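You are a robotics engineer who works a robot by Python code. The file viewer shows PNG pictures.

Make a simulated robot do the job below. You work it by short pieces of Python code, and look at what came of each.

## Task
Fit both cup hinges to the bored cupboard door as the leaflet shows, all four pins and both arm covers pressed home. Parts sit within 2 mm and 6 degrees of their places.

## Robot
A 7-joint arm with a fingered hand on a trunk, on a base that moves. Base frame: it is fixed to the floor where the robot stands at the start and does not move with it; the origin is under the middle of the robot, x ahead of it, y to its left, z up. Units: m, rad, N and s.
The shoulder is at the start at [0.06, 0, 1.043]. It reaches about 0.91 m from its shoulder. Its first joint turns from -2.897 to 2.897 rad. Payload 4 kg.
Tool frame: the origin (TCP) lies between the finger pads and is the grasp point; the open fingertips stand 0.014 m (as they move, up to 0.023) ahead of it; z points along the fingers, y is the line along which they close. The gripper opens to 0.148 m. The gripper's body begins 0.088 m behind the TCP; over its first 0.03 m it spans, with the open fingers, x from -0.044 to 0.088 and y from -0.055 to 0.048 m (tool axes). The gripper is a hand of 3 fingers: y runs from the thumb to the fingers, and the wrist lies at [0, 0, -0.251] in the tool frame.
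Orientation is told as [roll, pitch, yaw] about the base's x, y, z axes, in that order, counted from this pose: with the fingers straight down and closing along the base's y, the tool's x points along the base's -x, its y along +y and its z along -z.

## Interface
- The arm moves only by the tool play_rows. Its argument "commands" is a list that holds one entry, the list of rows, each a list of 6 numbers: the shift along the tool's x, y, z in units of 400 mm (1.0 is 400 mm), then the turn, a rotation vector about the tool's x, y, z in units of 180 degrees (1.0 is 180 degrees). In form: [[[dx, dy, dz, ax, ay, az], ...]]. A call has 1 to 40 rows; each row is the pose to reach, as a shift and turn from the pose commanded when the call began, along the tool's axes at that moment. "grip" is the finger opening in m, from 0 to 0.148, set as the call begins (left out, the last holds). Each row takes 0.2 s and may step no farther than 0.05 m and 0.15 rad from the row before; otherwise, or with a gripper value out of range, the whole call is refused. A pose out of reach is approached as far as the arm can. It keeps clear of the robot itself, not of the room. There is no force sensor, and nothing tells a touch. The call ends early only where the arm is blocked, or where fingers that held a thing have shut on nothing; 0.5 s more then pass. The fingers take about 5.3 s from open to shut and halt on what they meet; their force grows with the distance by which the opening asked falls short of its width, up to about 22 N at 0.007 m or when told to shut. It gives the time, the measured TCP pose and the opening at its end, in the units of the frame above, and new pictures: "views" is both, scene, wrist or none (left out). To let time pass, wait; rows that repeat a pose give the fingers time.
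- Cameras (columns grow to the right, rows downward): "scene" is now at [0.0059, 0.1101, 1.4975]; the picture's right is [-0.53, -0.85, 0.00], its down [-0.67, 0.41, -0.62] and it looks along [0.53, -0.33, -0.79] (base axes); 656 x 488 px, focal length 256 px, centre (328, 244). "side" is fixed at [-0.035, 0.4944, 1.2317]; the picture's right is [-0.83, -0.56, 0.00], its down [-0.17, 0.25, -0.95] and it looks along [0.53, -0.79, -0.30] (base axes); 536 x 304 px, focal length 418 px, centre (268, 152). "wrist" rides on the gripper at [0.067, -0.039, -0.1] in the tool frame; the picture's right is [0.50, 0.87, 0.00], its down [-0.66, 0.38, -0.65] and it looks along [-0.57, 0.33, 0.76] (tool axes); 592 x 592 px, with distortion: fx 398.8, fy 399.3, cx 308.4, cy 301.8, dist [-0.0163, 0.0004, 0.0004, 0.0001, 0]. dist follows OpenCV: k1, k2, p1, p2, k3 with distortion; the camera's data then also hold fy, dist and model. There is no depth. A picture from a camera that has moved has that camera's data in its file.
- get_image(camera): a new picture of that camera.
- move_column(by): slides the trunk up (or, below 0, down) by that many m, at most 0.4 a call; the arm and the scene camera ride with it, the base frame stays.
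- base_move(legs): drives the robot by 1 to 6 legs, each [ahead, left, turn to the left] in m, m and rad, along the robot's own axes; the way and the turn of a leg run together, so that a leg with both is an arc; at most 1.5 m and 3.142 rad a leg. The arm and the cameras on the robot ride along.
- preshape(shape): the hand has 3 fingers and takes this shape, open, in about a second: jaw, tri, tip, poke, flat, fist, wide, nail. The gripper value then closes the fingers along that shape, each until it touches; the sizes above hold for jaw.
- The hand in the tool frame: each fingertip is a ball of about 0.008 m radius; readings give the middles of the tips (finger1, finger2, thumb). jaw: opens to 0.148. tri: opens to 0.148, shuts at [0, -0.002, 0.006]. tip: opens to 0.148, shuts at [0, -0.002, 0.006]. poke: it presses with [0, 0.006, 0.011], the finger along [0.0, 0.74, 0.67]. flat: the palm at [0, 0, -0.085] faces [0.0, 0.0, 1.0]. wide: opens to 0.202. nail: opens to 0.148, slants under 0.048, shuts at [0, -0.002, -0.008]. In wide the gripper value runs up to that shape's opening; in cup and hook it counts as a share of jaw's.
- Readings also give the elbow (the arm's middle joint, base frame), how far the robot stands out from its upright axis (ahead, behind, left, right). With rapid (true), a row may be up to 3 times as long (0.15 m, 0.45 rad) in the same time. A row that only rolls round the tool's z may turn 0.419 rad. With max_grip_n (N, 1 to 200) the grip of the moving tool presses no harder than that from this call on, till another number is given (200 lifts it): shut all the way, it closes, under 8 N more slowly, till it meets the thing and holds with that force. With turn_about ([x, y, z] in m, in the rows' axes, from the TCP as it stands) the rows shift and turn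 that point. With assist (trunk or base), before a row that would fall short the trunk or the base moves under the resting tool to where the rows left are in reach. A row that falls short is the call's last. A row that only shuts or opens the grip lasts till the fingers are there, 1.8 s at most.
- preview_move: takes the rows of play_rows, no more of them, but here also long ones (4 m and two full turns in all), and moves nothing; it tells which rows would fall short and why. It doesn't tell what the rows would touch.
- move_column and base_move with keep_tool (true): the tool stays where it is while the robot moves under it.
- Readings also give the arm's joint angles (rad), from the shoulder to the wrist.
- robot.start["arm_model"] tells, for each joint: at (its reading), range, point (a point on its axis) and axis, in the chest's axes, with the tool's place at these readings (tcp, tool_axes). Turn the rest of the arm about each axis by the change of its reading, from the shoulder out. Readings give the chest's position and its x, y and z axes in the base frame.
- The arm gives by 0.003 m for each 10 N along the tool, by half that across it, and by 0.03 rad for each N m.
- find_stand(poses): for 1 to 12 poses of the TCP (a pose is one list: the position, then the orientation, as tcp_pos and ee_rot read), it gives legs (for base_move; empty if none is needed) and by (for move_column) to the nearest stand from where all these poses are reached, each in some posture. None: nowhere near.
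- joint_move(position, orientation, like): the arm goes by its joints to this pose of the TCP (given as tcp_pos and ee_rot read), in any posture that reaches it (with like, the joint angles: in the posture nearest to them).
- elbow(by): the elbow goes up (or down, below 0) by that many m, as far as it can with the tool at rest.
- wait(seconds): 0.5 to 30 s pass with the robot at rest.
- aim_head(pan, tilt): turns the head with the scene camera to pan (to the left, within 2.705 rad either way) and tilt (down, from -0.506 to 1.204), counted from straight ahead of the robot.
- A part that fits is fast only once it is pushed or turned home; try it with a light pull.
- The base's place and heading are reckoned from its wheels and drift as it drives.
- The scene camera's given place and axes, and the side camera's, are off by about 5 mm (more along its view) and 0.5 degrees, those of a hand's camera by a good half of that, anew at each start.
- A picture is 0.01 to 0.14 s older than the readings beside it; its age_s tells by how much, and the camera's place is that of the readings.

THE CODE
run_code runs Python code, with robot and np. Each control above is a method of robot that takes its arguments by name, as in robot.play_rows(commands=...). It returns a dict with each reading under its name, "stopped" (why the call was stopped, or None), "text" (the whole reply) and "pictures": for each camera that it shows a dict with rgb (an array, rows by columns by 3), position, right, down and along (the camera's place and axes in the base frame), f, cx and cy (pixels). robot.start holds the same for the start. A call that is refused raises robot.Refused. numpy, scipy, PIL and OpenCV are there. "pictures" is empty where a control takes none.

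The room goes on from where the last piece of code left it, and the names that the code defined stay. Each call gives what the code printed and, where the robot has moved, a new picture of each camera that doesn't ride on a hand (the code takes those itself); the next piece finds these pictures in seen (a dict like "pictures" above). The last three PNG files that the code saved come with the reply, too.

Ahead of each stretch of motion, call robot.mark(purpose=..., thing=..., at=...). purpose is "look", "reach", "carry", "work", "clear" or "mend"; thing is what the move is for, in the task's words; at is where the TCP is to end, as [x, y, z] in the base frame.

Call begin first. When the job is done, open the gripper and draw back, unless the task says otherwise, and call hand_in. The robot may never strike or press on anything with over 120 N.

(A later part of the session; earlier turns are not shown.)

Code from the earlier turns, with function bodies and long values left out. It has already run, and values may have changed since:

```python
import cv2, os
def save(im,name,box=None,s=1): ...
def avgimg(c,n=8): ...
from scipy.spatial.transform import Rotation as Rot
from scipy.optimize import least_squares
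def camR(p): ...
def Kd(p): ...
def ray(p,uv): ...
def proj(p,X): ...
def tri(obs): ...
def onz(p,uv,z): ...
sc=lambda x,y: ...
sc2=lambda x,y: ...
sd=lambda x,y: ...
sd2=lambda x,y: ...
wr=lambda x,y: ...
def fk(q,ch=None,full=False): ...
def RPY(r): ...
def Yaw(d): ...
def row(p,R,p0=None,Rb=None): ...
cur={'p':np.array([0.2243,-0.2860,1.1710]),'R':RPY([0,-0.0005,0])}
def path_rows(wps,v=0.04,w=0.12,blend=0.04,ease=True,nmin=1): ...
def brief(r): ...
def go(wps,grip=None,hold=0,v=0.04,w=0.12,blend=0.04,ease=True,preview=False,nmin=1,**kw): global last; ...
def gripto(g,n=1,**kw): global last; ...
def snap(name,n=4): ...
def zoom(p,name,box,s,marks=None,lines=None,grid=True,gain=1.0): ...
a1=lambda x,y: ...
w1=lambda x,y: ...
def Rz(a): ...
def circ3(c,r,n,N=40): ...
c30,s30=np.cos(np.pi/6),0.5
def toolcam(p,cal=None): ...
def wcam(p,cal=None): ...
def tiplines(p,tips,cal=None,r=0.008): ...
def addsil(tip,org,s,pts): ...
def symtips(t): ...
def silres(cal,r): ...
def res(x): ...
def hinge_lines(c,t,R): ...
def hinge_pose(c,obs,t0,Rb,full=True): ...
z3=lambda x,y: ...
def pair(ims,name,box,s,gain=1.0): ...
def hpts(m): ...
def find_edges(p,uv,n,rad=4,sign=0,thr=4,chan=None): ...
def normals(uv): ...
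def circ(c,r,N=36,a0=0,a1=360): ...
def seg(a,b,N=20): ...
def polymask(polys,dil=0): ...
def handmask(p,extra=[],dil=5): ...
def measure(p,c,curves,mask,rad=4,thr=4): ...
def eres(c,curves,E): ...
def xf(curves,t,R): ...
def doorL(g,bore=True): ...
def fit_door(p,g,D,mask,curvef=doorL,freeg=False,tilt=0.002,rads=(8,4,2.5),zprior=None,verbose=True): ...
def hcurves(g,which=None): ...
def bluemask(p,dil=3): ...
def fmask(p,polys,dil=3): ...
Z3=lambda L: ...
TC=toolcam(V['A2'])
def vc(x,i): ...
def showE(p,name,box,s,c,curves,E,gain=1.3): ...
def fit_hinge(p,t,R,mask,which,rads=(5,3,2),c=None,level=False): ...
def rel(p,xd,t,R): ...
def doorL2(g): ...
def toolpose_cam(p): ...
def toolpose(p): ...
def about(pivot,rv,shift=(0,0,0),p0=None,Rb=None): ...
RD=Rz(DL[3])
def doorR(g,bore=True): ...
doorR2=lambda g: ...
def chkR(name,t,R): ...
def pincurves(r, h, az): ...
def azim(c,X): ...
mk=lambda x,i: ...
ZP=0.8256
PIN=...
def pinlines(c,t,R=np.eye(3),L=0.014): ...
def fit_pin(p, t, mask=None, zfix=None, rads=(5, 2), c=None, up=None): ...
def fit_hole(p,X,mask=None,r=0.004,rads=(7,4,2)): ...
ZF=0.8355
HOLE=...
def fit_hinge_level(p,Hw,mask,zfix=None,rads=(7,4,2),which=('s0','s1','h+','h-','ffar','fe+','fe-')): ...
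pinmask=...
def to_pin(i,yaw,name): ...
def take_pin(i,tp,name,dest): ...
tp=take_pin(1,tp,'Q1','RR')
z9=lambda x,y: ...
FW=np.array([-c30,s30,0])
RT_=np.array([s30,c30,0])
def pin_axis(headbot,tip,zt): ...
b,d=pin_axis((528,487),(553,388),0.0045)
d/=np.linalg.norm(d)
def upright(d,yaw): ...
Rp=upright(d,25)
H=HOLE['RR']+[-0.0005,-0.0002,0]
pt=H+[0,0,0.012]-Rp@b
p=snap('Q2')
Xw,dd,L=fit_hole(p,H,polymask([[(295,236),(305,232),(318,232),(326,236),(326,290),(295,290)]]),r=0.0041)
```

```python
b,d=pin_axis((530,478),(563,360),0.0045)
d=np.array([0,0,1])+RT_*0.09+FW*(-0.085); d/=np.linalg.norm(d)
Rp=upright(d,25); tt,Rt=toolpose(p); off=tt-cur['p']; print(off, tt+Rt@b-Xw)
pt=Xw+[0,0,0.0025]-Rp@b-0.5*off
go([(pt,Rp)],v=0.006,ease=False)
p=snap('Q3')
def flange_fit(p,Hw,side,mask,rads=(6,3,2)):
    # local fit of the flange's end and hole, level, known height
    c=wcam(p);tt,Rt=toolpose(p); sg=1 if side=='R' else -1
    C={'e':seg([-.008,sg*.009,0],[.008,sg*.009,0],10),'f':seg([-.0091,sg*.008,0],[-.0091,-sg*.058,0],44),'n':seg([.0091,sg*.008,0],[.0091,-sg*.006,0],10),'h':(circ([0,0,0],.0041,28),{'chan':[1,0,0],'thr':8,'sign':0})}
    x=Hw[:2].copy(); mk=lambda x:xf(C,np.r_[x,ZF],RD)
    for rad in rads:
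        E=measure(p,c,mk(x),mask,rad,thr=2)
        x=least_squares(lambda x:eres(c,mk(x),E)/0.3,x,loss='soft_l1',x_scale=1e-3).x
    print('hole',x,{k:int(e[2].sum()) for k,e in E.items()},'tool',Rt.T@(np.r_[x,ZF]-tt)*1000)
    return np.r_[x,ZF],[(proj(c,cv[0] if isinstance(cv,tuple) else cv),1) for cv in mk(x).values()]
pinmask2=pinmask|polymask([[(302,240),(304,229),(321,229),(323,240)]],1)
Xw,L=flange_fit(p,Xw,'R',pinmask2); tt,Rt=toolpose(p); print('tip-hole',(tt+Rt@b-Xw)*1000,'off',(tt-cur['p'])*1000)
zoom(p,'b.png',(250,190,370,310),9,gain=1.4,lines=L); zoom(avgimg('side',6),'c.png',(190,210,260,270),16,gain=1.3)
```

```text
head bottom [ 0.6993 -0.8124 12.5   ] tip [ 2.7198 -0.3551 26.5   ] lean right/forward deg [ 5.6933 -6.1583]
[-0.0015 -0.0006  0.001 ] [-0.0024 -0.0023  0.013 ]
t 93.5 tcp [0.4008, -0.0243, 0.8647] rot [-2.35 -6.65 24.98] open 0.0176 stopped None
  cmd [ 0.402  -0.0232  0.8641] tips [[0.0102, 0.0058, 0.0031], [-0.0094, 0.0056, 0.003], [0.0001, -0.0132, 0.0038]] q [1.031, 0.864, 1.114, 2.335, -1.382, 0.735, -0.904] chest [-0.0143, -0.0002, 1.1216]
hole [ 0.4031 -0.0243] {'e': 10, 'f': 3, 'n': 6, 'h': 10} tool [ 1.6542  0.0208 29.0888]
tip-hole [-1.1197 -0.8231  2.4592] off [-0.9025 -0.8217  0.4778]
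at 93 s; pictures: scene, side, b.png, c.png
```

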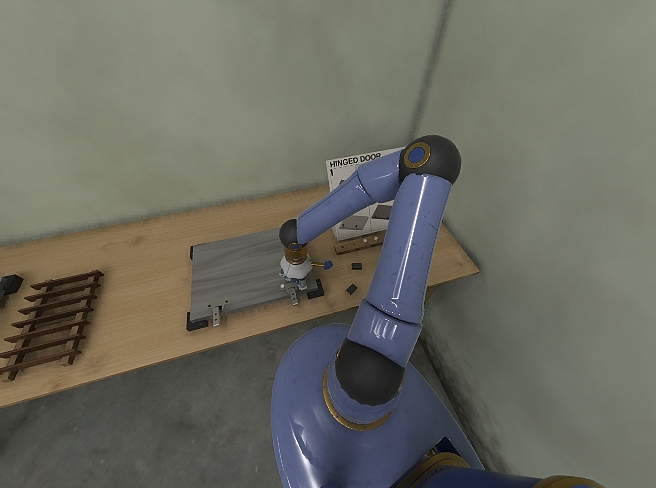

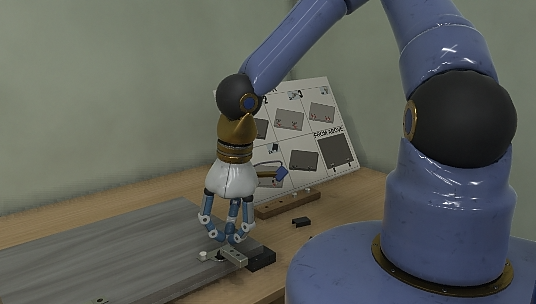

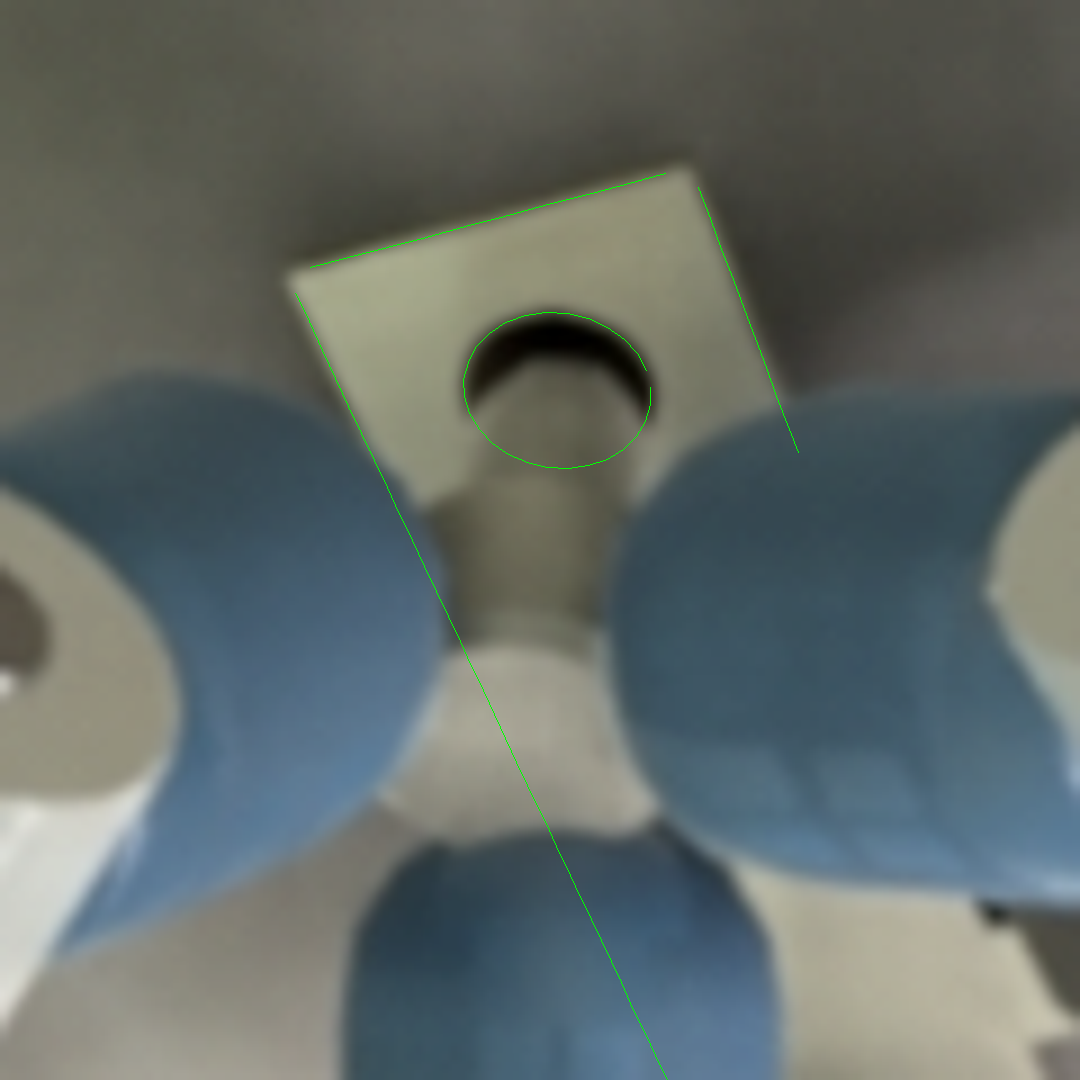

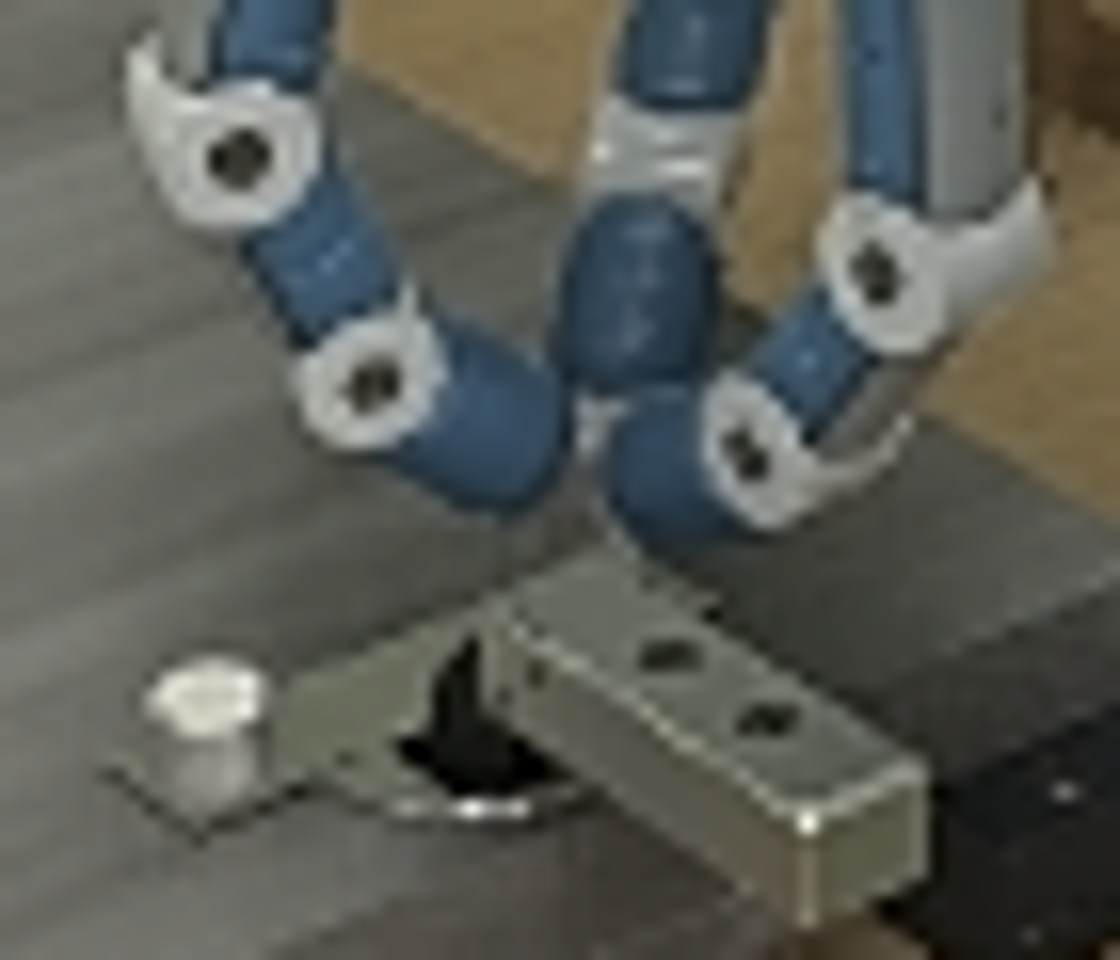

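```python
robot.mark(purpose="work",thing="second pin into its hole",at=list(map(float,H+[0,0,0.019])))
q=cur['p']+[0.0008,0.0005,0]
go([(q-[0,0,0.0015],cur['R']),(q-[0,0,0.0075],cur['R'])],v=0.002,ease=False,blend=0)
p=snap('Q4'); Xw,L=flange_fit(p,Xw,'R',pinmask2); tt,Rt=toolpose(p); print('tip-hole',(tt+Rt@b-Xw)*1000,'off',(tt-cur['p'])*1000)
zoom(p,'b.png',(250,190,370,310),9,gain=1.4,lines=L); zoom(avgimg('side',6),'c.png',(190,210,260,270),16,gain=1.3)
```

```text
t 94.8 tcp [0.4016, -0.0226, 0.857] rot [-2.35 -6.76 24.98] open 0.0177 stopped None
  cmd [ 0.4028 -0.0227  0.8566] tips [[0.0097, 0.0062, 0.003], [-0.0094, 0.0056, 0.003], [0.0001, -0.0132, 0.0038]] q [1.011, 0.878, 1.091, 2.332, -1.408, 0.726, -0.881] chest [-0.0147, -0.0001, 1.1217]
hole [ 0.4023 -0.0249] {'e': 10, 'f': 0, 'n': 5, 'h': 1} tool [ 3.4867 -1.8842 21.6083]
tip-hole [ 0.6571  1.7824 -4.8215] off [-0.8111  0.5971  0.697 ]
at 95 s; pictures: scene, side, b.png, c.png
```

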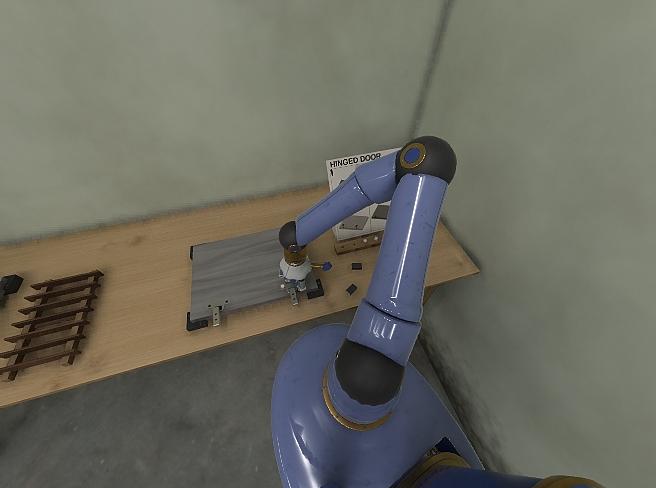

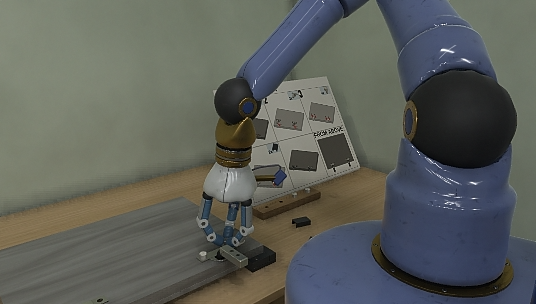

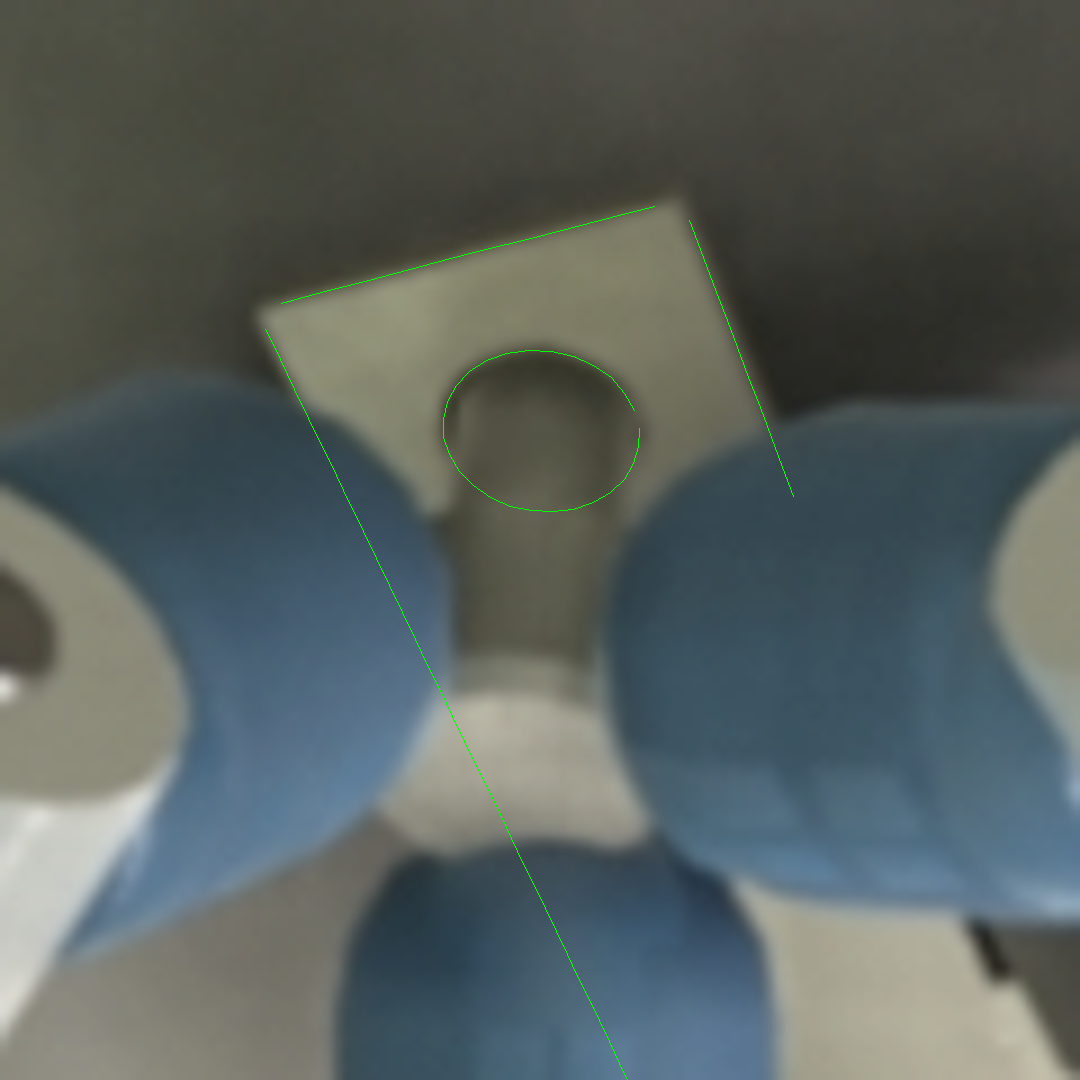

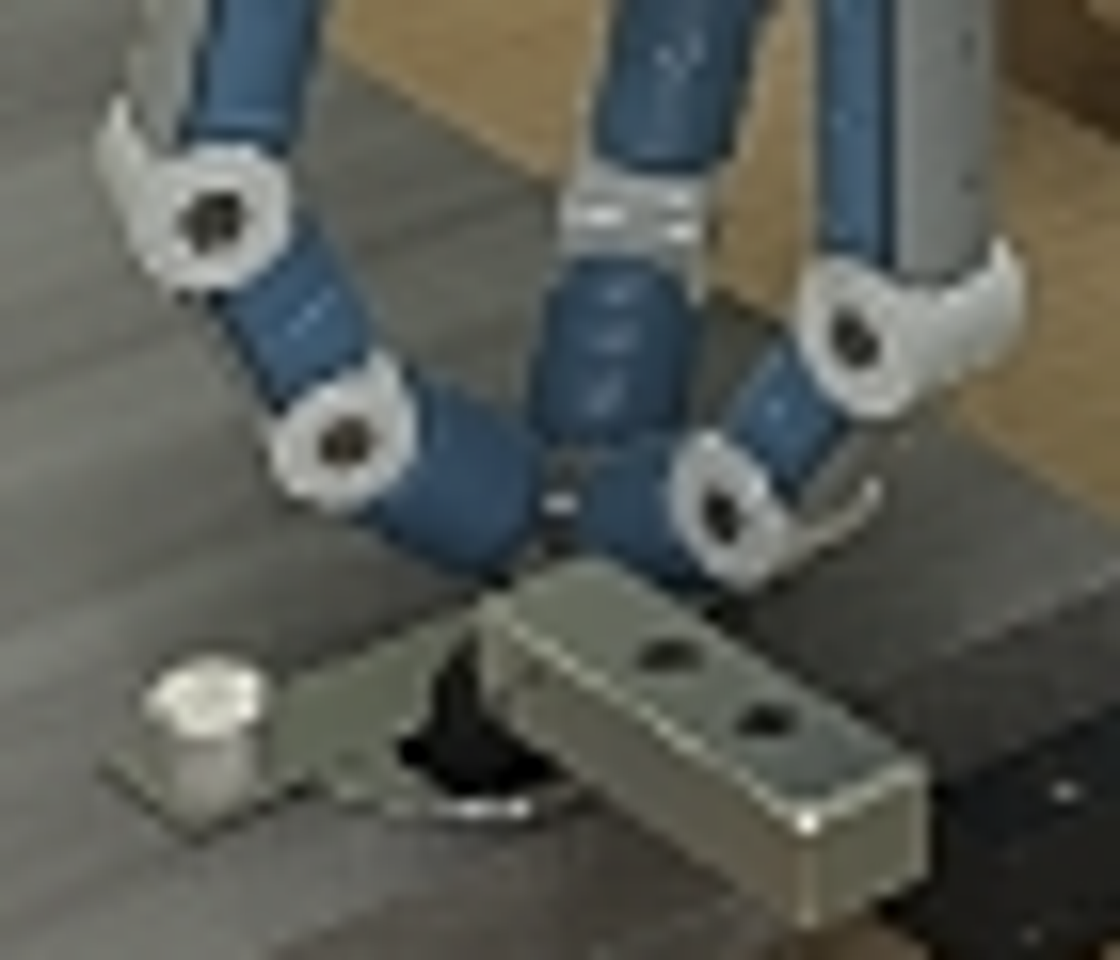

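```python
q=cur['p']+[-0.0006,-0.0019,0]
go([(q-[0,0,0.001],cur['R']),(q-[0,0,0.006],cur['R'])],v=0.0022,ease=False,blend=0)
p=snap('Q5'); Xw,L=flange_fit(p,Xw,'R',pinmask2); tt,Rt=toolpose(p); print('tip-hole',(tt+Rt@b-Xw)*1000,'off',(tt-cur['p'])*1000)
zoom(p,'b.png',(250,190,370,310),9,gain=1.4,lines=L); zoom(avgimg('side',6),'c.png',(190,210,260,270),16,gain=1.3)
```

```text
t 96.0 tcp [0.4027, -0.0244, 0.8529] rot [-2.12 -6.88 24.98] open 0.017 stopped None
  cmd [ 0.4022 -0.0246  0.8506] tips [[0.0097, 0.0062, 0.003], [-0.0094, 0.0056, 0.003], [0.0001, -0.0132, 0.0038]] q [1.007, 0.885, 1.075, 2.33, -1.424, 0.717, -0.876] chest [-0.015, 0.0, 1.1217]
hole [ 0.4031 -0.025 ] {'e': 6, 'f': 0, 'n': 2, 'h': 0} tool [ 1.9508 -0.5967 17.4511]
tip-hole [ 0.3324  0.0487 -9.0785] off [0.2398 0.6649 2.4417]
at 96 s; pictures: scene, side, b.png, c.png
```

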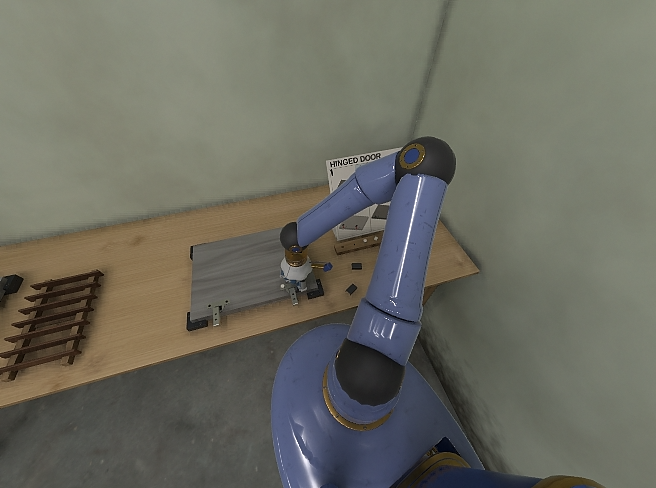

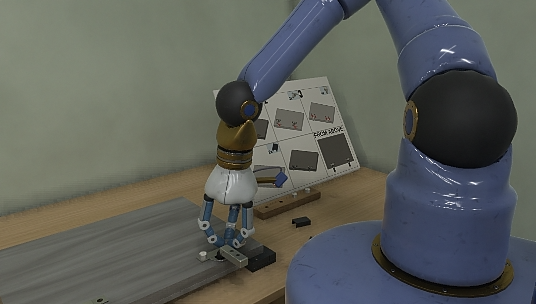

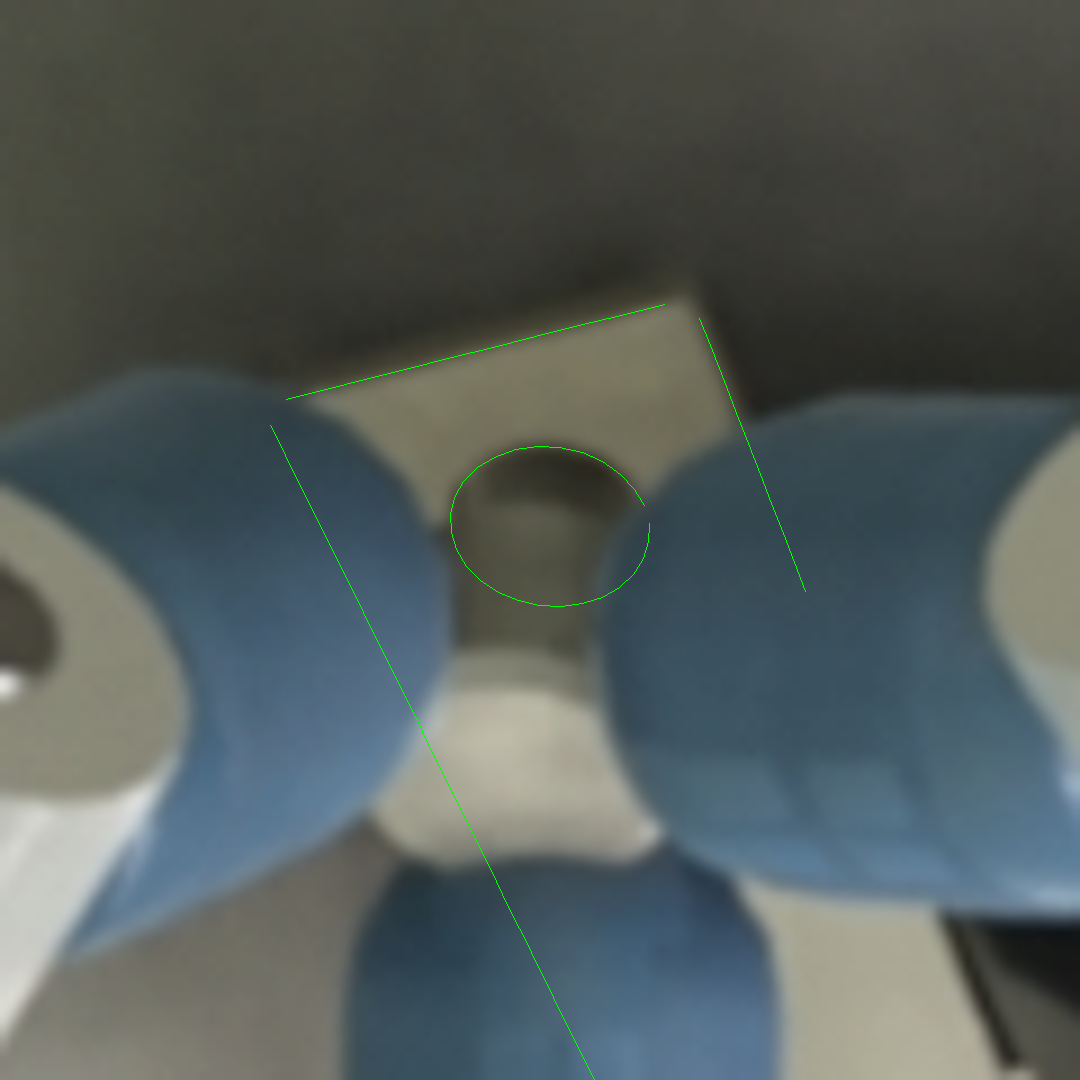

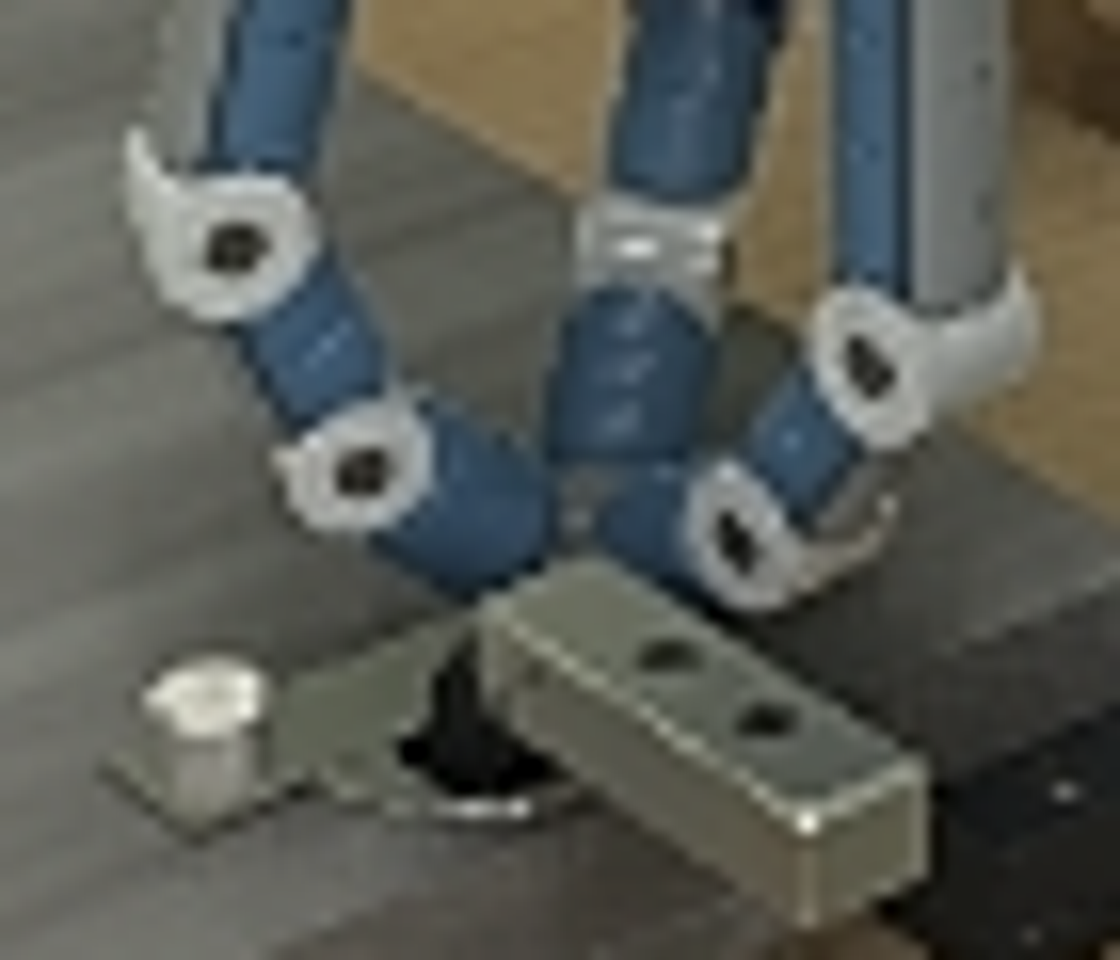

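```python
q=cur['p']+[-0.0007,-0.0008,-0.0015]
go([(q,cur['R'])],v=0.001,ease=False,blend=0)
p=snap('Q6'); Xw,L=flange_fit(p,Xw,'R',pinmask2); tt,Rt=toolpose(p); print('tip-hole',(tt+Rt@b-Xw)*1000,'off',(tt-cur['p'])*1000)
zoom(p,'b.png',(250,190,370,310),9,gain=1.4,lines=L)
```

```text
t 96.7 tcp [0.4011, -0.0241, 0.8527] rot [-2.12 -6.88 24.98] open 0.0176 stopped None
  cmd [ 0.4015 -0.0254  0.8491] tips [[0.0097, 0.0062, 0.003], [-0.0094, 0.0056, 0.003], [0.0001, -0.0132, 0.0038]] q [1.007, 0.885, 1.072, 2.334, -1.429, 0.714, -0.871] chest [-0.0149, -0.0001, 1.1217]
hole [ 0.4022 -0.0242] {'e': 1, 'f': 0, 'n': 1, 'h': 0} tool [ 0.7953 -0.1508 16.7814]
tip-hole [-0.4479 -0.8325 -9.8643] off [-0.7097  1.3152  3.1565]
at 97 s; pictures: scene, side, b.png
```

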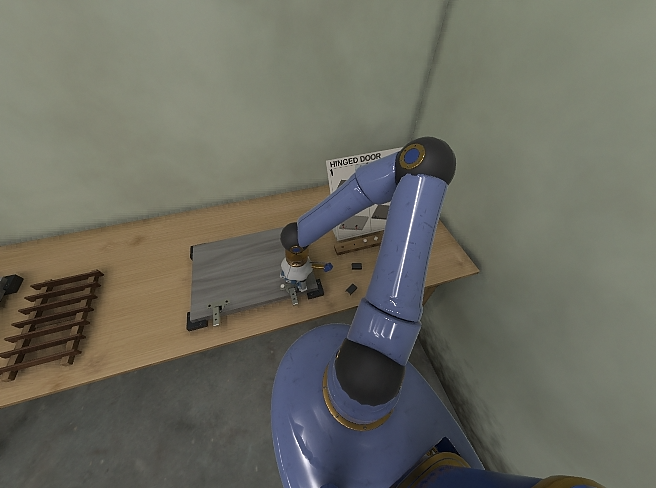

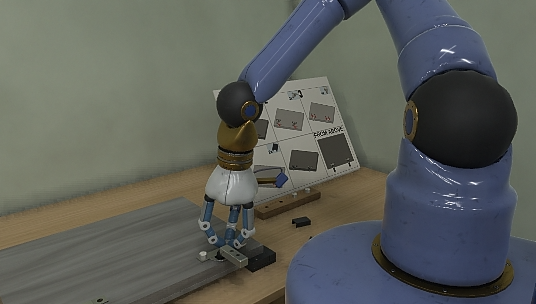

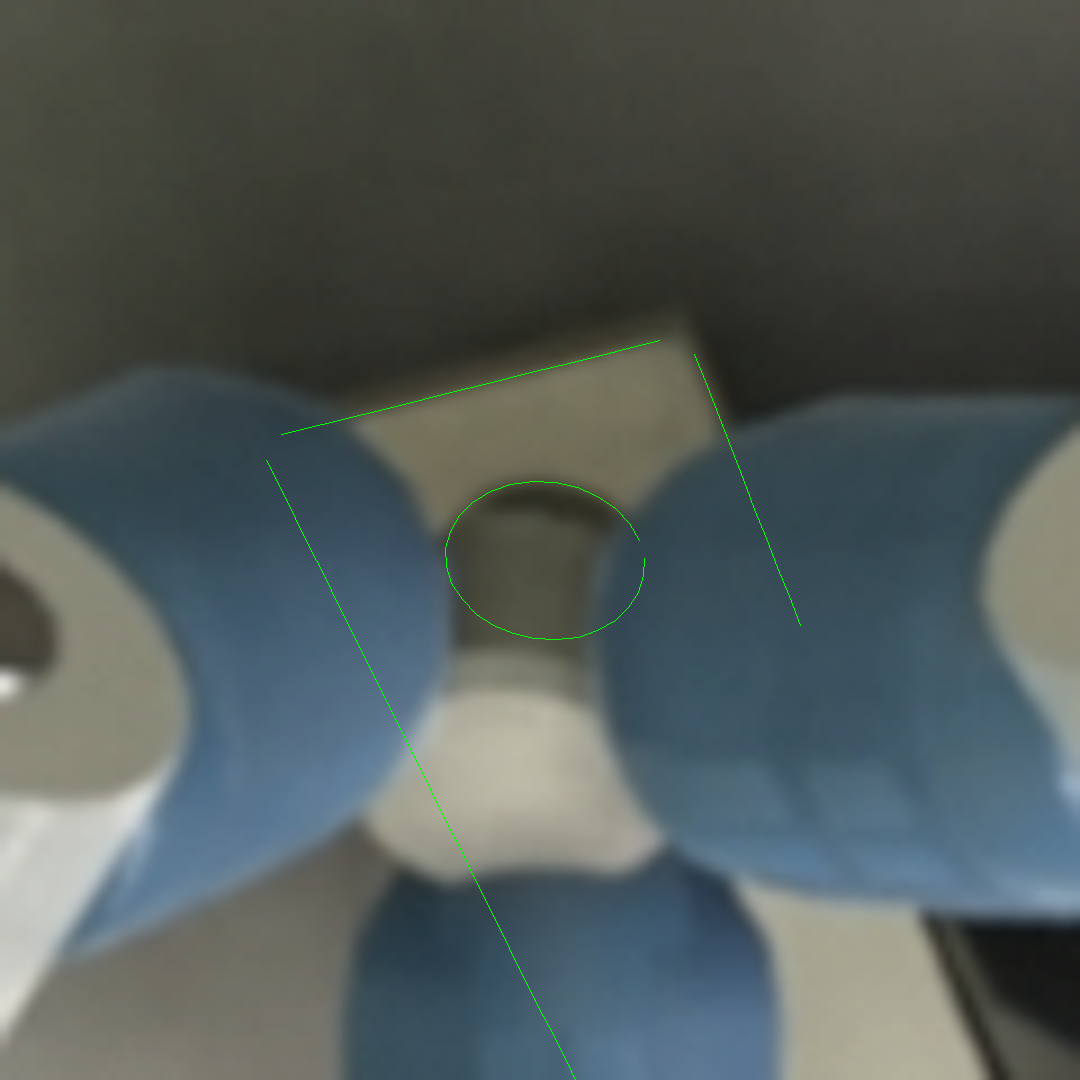

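```python
H=np.array([0.4026,-0.0245,ZF])
def release_over(H,yaw,off,name):
    go([(cur['p']+[0,0,0.002],cur['R'])],grip=0.026,hold=3,ease=False)
    go([(cur['p']+[0,0,0.008],cur['R']),(np.r_[H[:2]-off,0.8695],Yaw(yaw))],v=0.01,ease=False,blend=0.004)
    p=snap(name); tt,Rt=toolpose(p)
    X,tp=fit_pin(p,Rt.T@(H+[0,0,0.0135]-tt),fmask(p,[],1),rads=(7,4,2)); zoom(p,'a.png',(250,190,370,310),9,gain=1.5,lines=pinlines(wcam(p),X)); return X,tp
X,tp=release_over(H,25,np.array([-0.0007,0.0]),'Q7')
```

```text
t 98.0 tcp [0.4013, -0.0266, 0.8503] rot [-2.46 -6.53 24.92] open 0.0261 stopped None
  cmd [ 0.4015 -0.0254  0.8511] tips [[0.015, 0.0087, 0.004], [-0.0149, 0.0094, 0.0045], [-0.0003, -0.0189, 0.0052]] q [1.004, 0.887, 1.066, 2.332, -1.435, 0.716, -0.871] chest [-0.0143, 0.001, 1.122]
t 99.1 tcp [0.402, -0.0256, 0.8684] rot [ 0.11  0.23 24.81] open 0.0265 stopped None
  cmd [ 0.4033 -0.0245  0.8695] tips [[0.0181, 0.0112, 0.0058], [-0.0181, 0.0097, 0.0055], [0.0006, -0.0206, 0.0047]] q [0.984, 0.906, 1.122, 2.218, -1.185, 0.874, -1.072] chest [-0.0143, 0.001, 1.122]
pin world [ 0.4021 -0.025   0.8503] tool [ 0.8464  0.15   18.3179] mad 1.44 {'top': 18, 'bot': 14}
at 99 s; pictures: scene, side, a.png
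```

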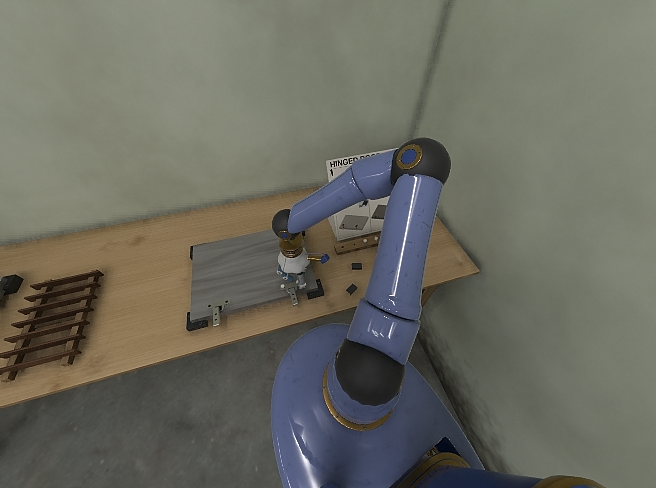

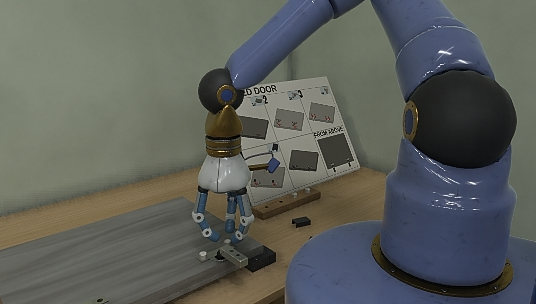

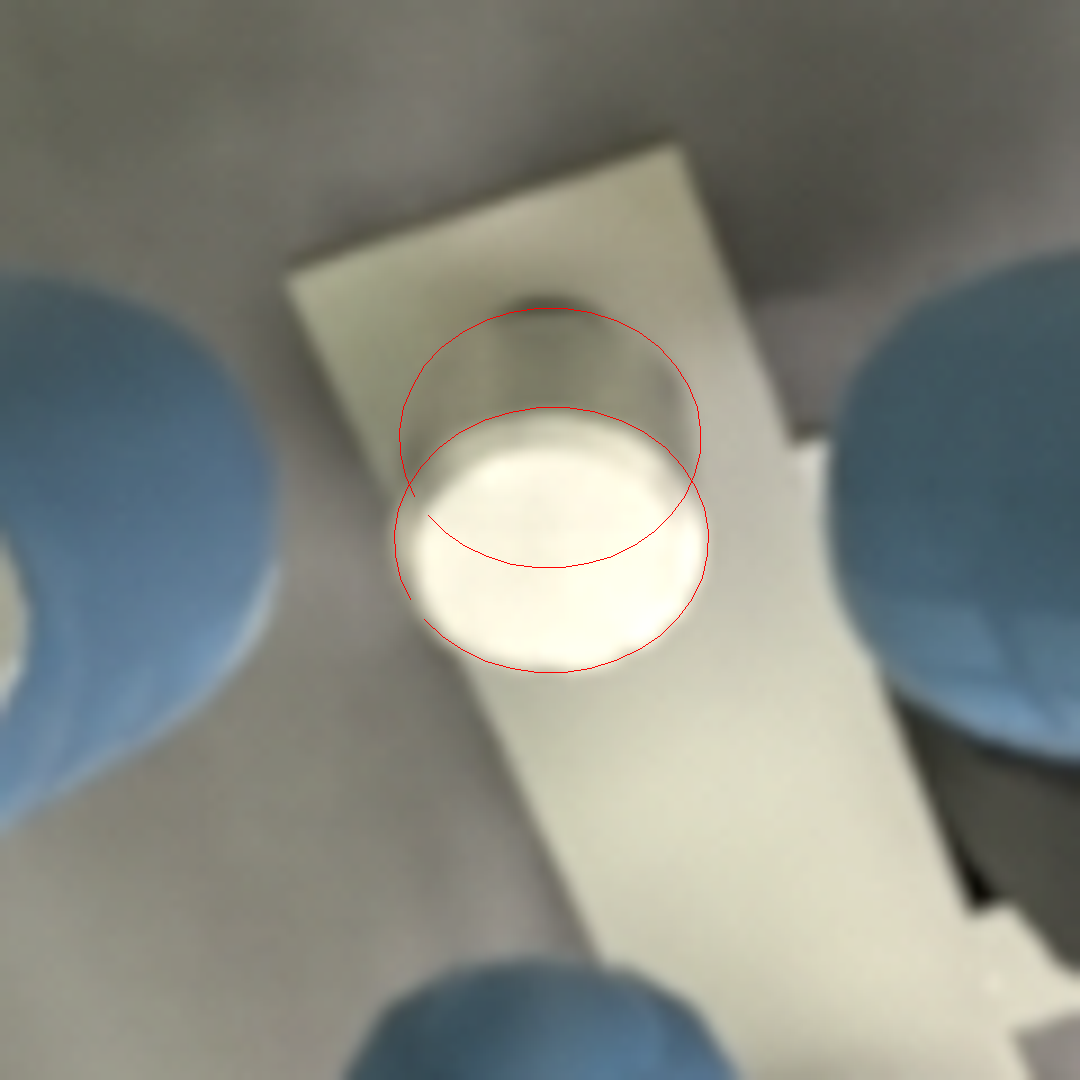

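```python
def press_pin(H,side,name,dxy=(0,0),z=0.8455):
    robot.mark(purpose="work",thing="press the pin home",at=list(map(float,H+[0,0,0.022])))
    gripto(0.0,1,max_grip_n=200)
    go([(np.r_[cur['p'][:2]+dxy,z],cur['R'])],v=0.005,ease=False)
    p=snap(name); tt,Rt=toolpose(p); print('pressed: tcp over flange mm',(tt[2]-ZF)*1000,'short',(tt-cur['p'])*1000)
    zoom(p,'a.png',(250,190,370,310),9,gain=1.5)
    go([(np.r_[cur['p'][:2],0.862],cur['R'])],v=0.008,ease=False)
    gripto(0.022,1)
    p=snap(name+'b'); tt,Rt=toolpose(p)
    X,tp=fit_pin(p,Rt.T@(H+[0,0,0.008]-tt),fmask(p,[],1),rads=(7,4,2)); c=wcam(p)
    m=fmask(p,[cv2.convexHull(np.vstack(pinlines(c,X)).astype(np.float32))[:,0]],3)
    Xh,L=flange_fit(p,H,side,m)
    o,v=ray(c,proj(c,X)[0]); s_=((Xh-o)[:2]@v[:2])/(v[:2]@v[:2]); print('head top over flange mm',((o+v*s_)[2]-ZF)*1000)
    zoom(p,'b.png',(250,190,370,310),9,gain=1.5,lines=L+pinlines(c,Xh+[0,0,0.008])); return Rt.T@(Xh-tt)
th=press_pin(H,'R','Q8')
```

```text
t 100.7 tcp [0.4021, -0.0257, 0.8684] rot [ 0.11  0.23 24.81] open 0.0001 stopped None
  cmd [ 0.4033 -0.0245  0.8695] tips [[0.0073, 0.0045, 0.0063], [-0.0065, 0.004, 0.0068], [0.0002, -0.0067, 0.0059]] q [0.984, 0.906, 1.122, 2.22, -1.187, 0.873, -1.07] chest [-0.0143, 0.0011, 1.122]
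t 102.2 tcp [0.4024, -0.0244, 0.8572] rot [-0.29  0.17 24.87] open 0.0001 stopped None
  cmd [ 0.4033 -0.0245  0.8455] tips [[0.0068, 0.0033, 0.006], [-0.0058, 0.0031, 0.006], [-0.0001, -0.0064, 0.0057]] q [0.962, 0.93, 1.094, 2.218, -1.232, 0.864, -1.037] chest [-0.0163, -0.0002, 1.1229]
pressed: tcp over flange mm 21.899980371291704 short [ 0.1958 -0.0548 11.9   ]
t 103.5 tcp [0.4039, -0.0239, 0.861] rot [-0.17  0.23 24.92] open 0.0001 stopped None
  cmd [ 0.4033 -0.0245  0.862 ] tips [[0.0059, 0.0034, 0.0058], [-0.0051, 0.0031, 0.0073], [-0.0001, -0.0064, 0.0057]] q [0.967, 0.923, 1.103, 2.217, -1.211, 0.867, -1.051] chest [-0.0143, 0.0002, 1.123]
t 104.4 tcp [0.4036, -0.0238, 0.8609] rot [-0.17  0.11 24.92] open 0.021 stopped None
  cmd [ 0.4033 -0.0245  0.862 ] tips [[0.0167, 0.0086, 0.0064], [-0.0166, 0.0091, 0.006], [0.0004, -0.0195, 0.0058]] q [0.967, 0.923, 1.103, 2.217, -1.213, 0.866, -1.049] chest [-0.0145, 0.0002, 1.1231]
pin world [ 0.4028 -0.0243  0.8438] tool [ 1.1431 -0.397  16.9814] mad 0.44 {'top': 18, 'bot': 14}
hole [ 0.4026 -0.0243] {'e': 10, 'f': 9, 'n': 6, 'h': 0} tool [ 1.28   -0.3058 25.3141]
head top over flange mm 8.484164948882821
at 104 s; pictures: scene, side, a.png, b.png
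```

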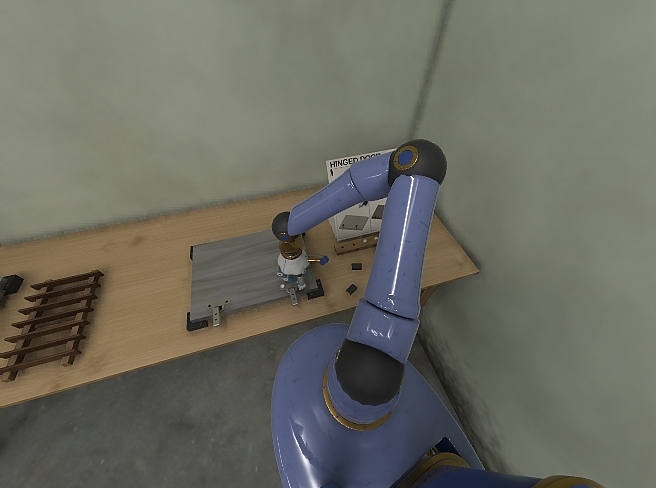

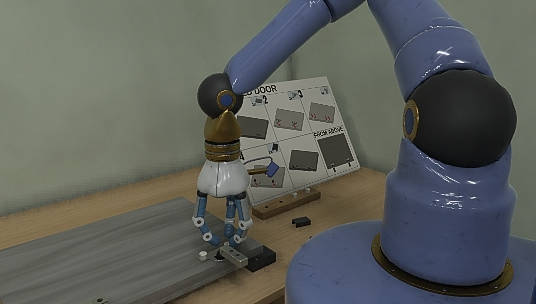

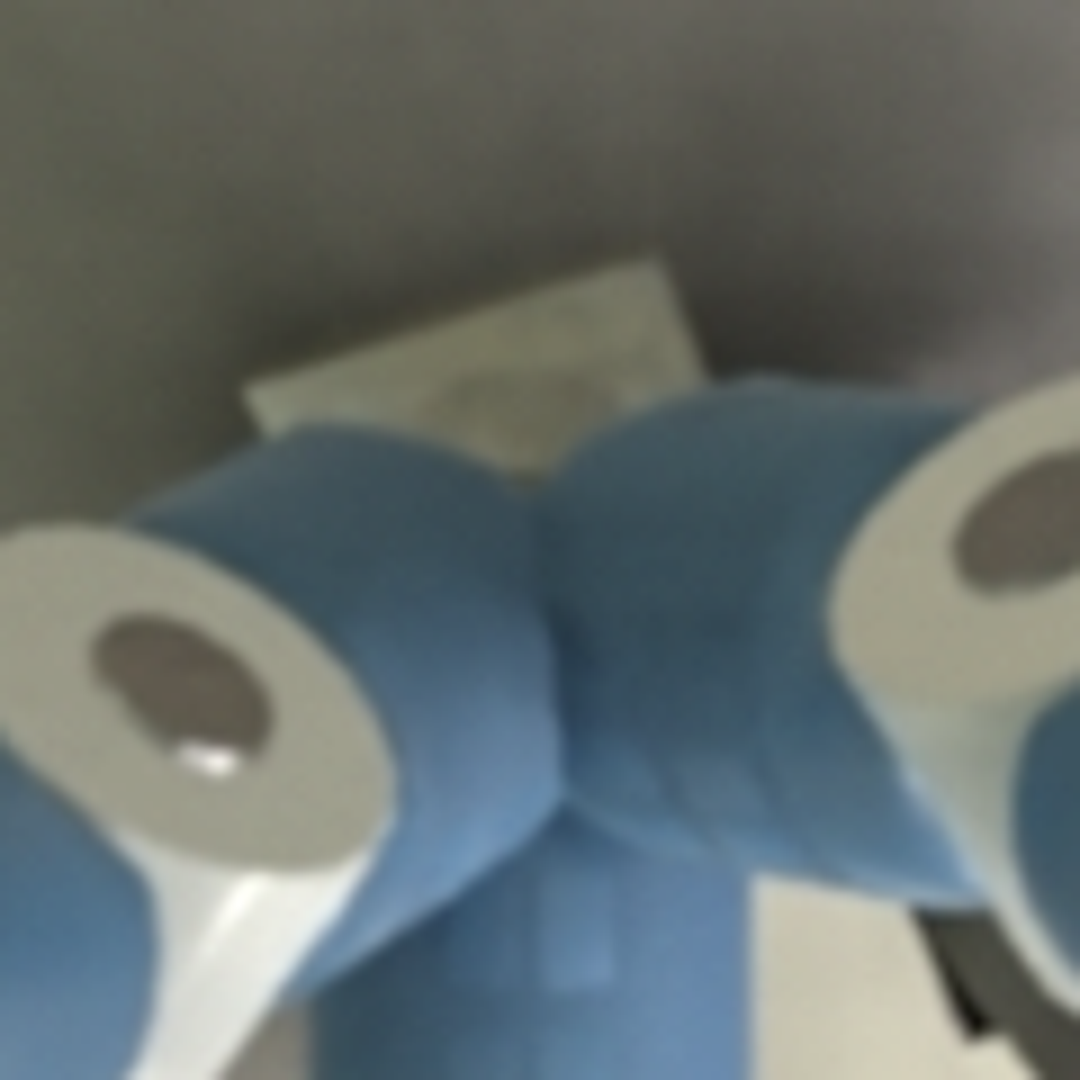

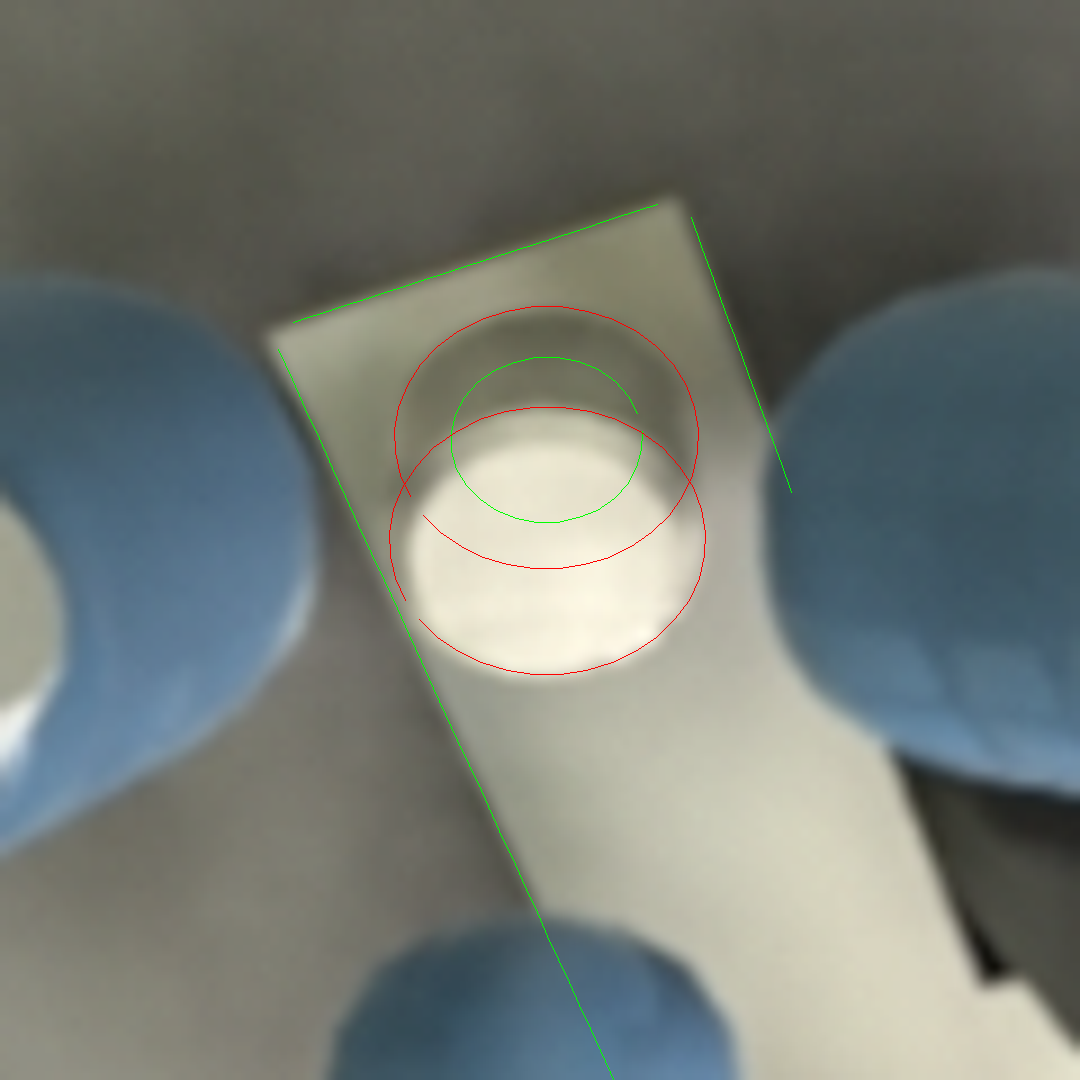

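```python
def pull_pin(H,side,th,name):
    robot.mark(purpose="work",thing="light pull on the pin",at=list(map(float,H+[0,0,0.02])))
    q=cur['p']+cur['R']@np.array([0.7*th[0],0.7*(th[1]-0.0004),th[2]-0.0148])
    go([(q,cur['R'])],v=0.008,ease=False)
    gripto(0.0,2,max_grip_n=4)
    p0=snap(name)
    go([(q+[0,0,0.0045],cur['R'])],v=0.002,ease=False)
    p=snap(name+'b'); print('rose mm',(toolpose(p)[0]-toolpose(p0)[0])*1000)
    pair([p0,p],'a.png',(260,190,360,300),7,1.6)
pull_pin(H,'R',th,'Q9')
```

```text
t 105.1 tcp [0.4026, -0.0255, 0.8522] rot [-0.06  0.11 24.81] open 0.0213 stopped None
  cmd [ 0.4027 -0.0253  0.8515] tips [[0.0167, 0.0086, 0.0064], [-0.0171, 0.0101, 0.0061], [0.0004, -0.0195, 0.0058]] q [0.955, 0.937, 1.077, 2.217, -1.239, 0.85, -1.037] chest [-0.0146, 0.0002, 1.1231]
t 106.3 tcp [0.4026, -0.0257, 0.8519] rot [-0.17  0.11 24.81] open 0.0076 stopped None
  cmd [ 0.4027 -0.0253  0.8515] tips [[0.0105, 0.007, 0.0059], [-0.0106, 0.0057, 0.006], [-0.0003, -0.0125, 0.0068]] q [0.955, 0.937, 1.075, 2.217, -1.241, 0.85, -1.035] chest [-0.0147, 0.0001, 1.1231]
t 107.4 tcp [0.4025, -0.0256, 0.8573] rot [-0.17  0.11 24.92] open 0.0057 stopped None
  cmd [ 0.4027 -0.0253  0.856 ] tips [[0.0077, 0.0047, 0.0043], [-0.0069, 0.0041, 0.0049], [-0.0008, -0.0083, 0.0055]] q [0.965, 0.927, 1.089, 2.217, -1.222, 0.857, -1.051] chest [-0.0147, 0.0003, 1.1231]
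rose mm [ 0.3356 -0.3425  5.5645]
at 107 s; pictures: scene, side, a.png
```

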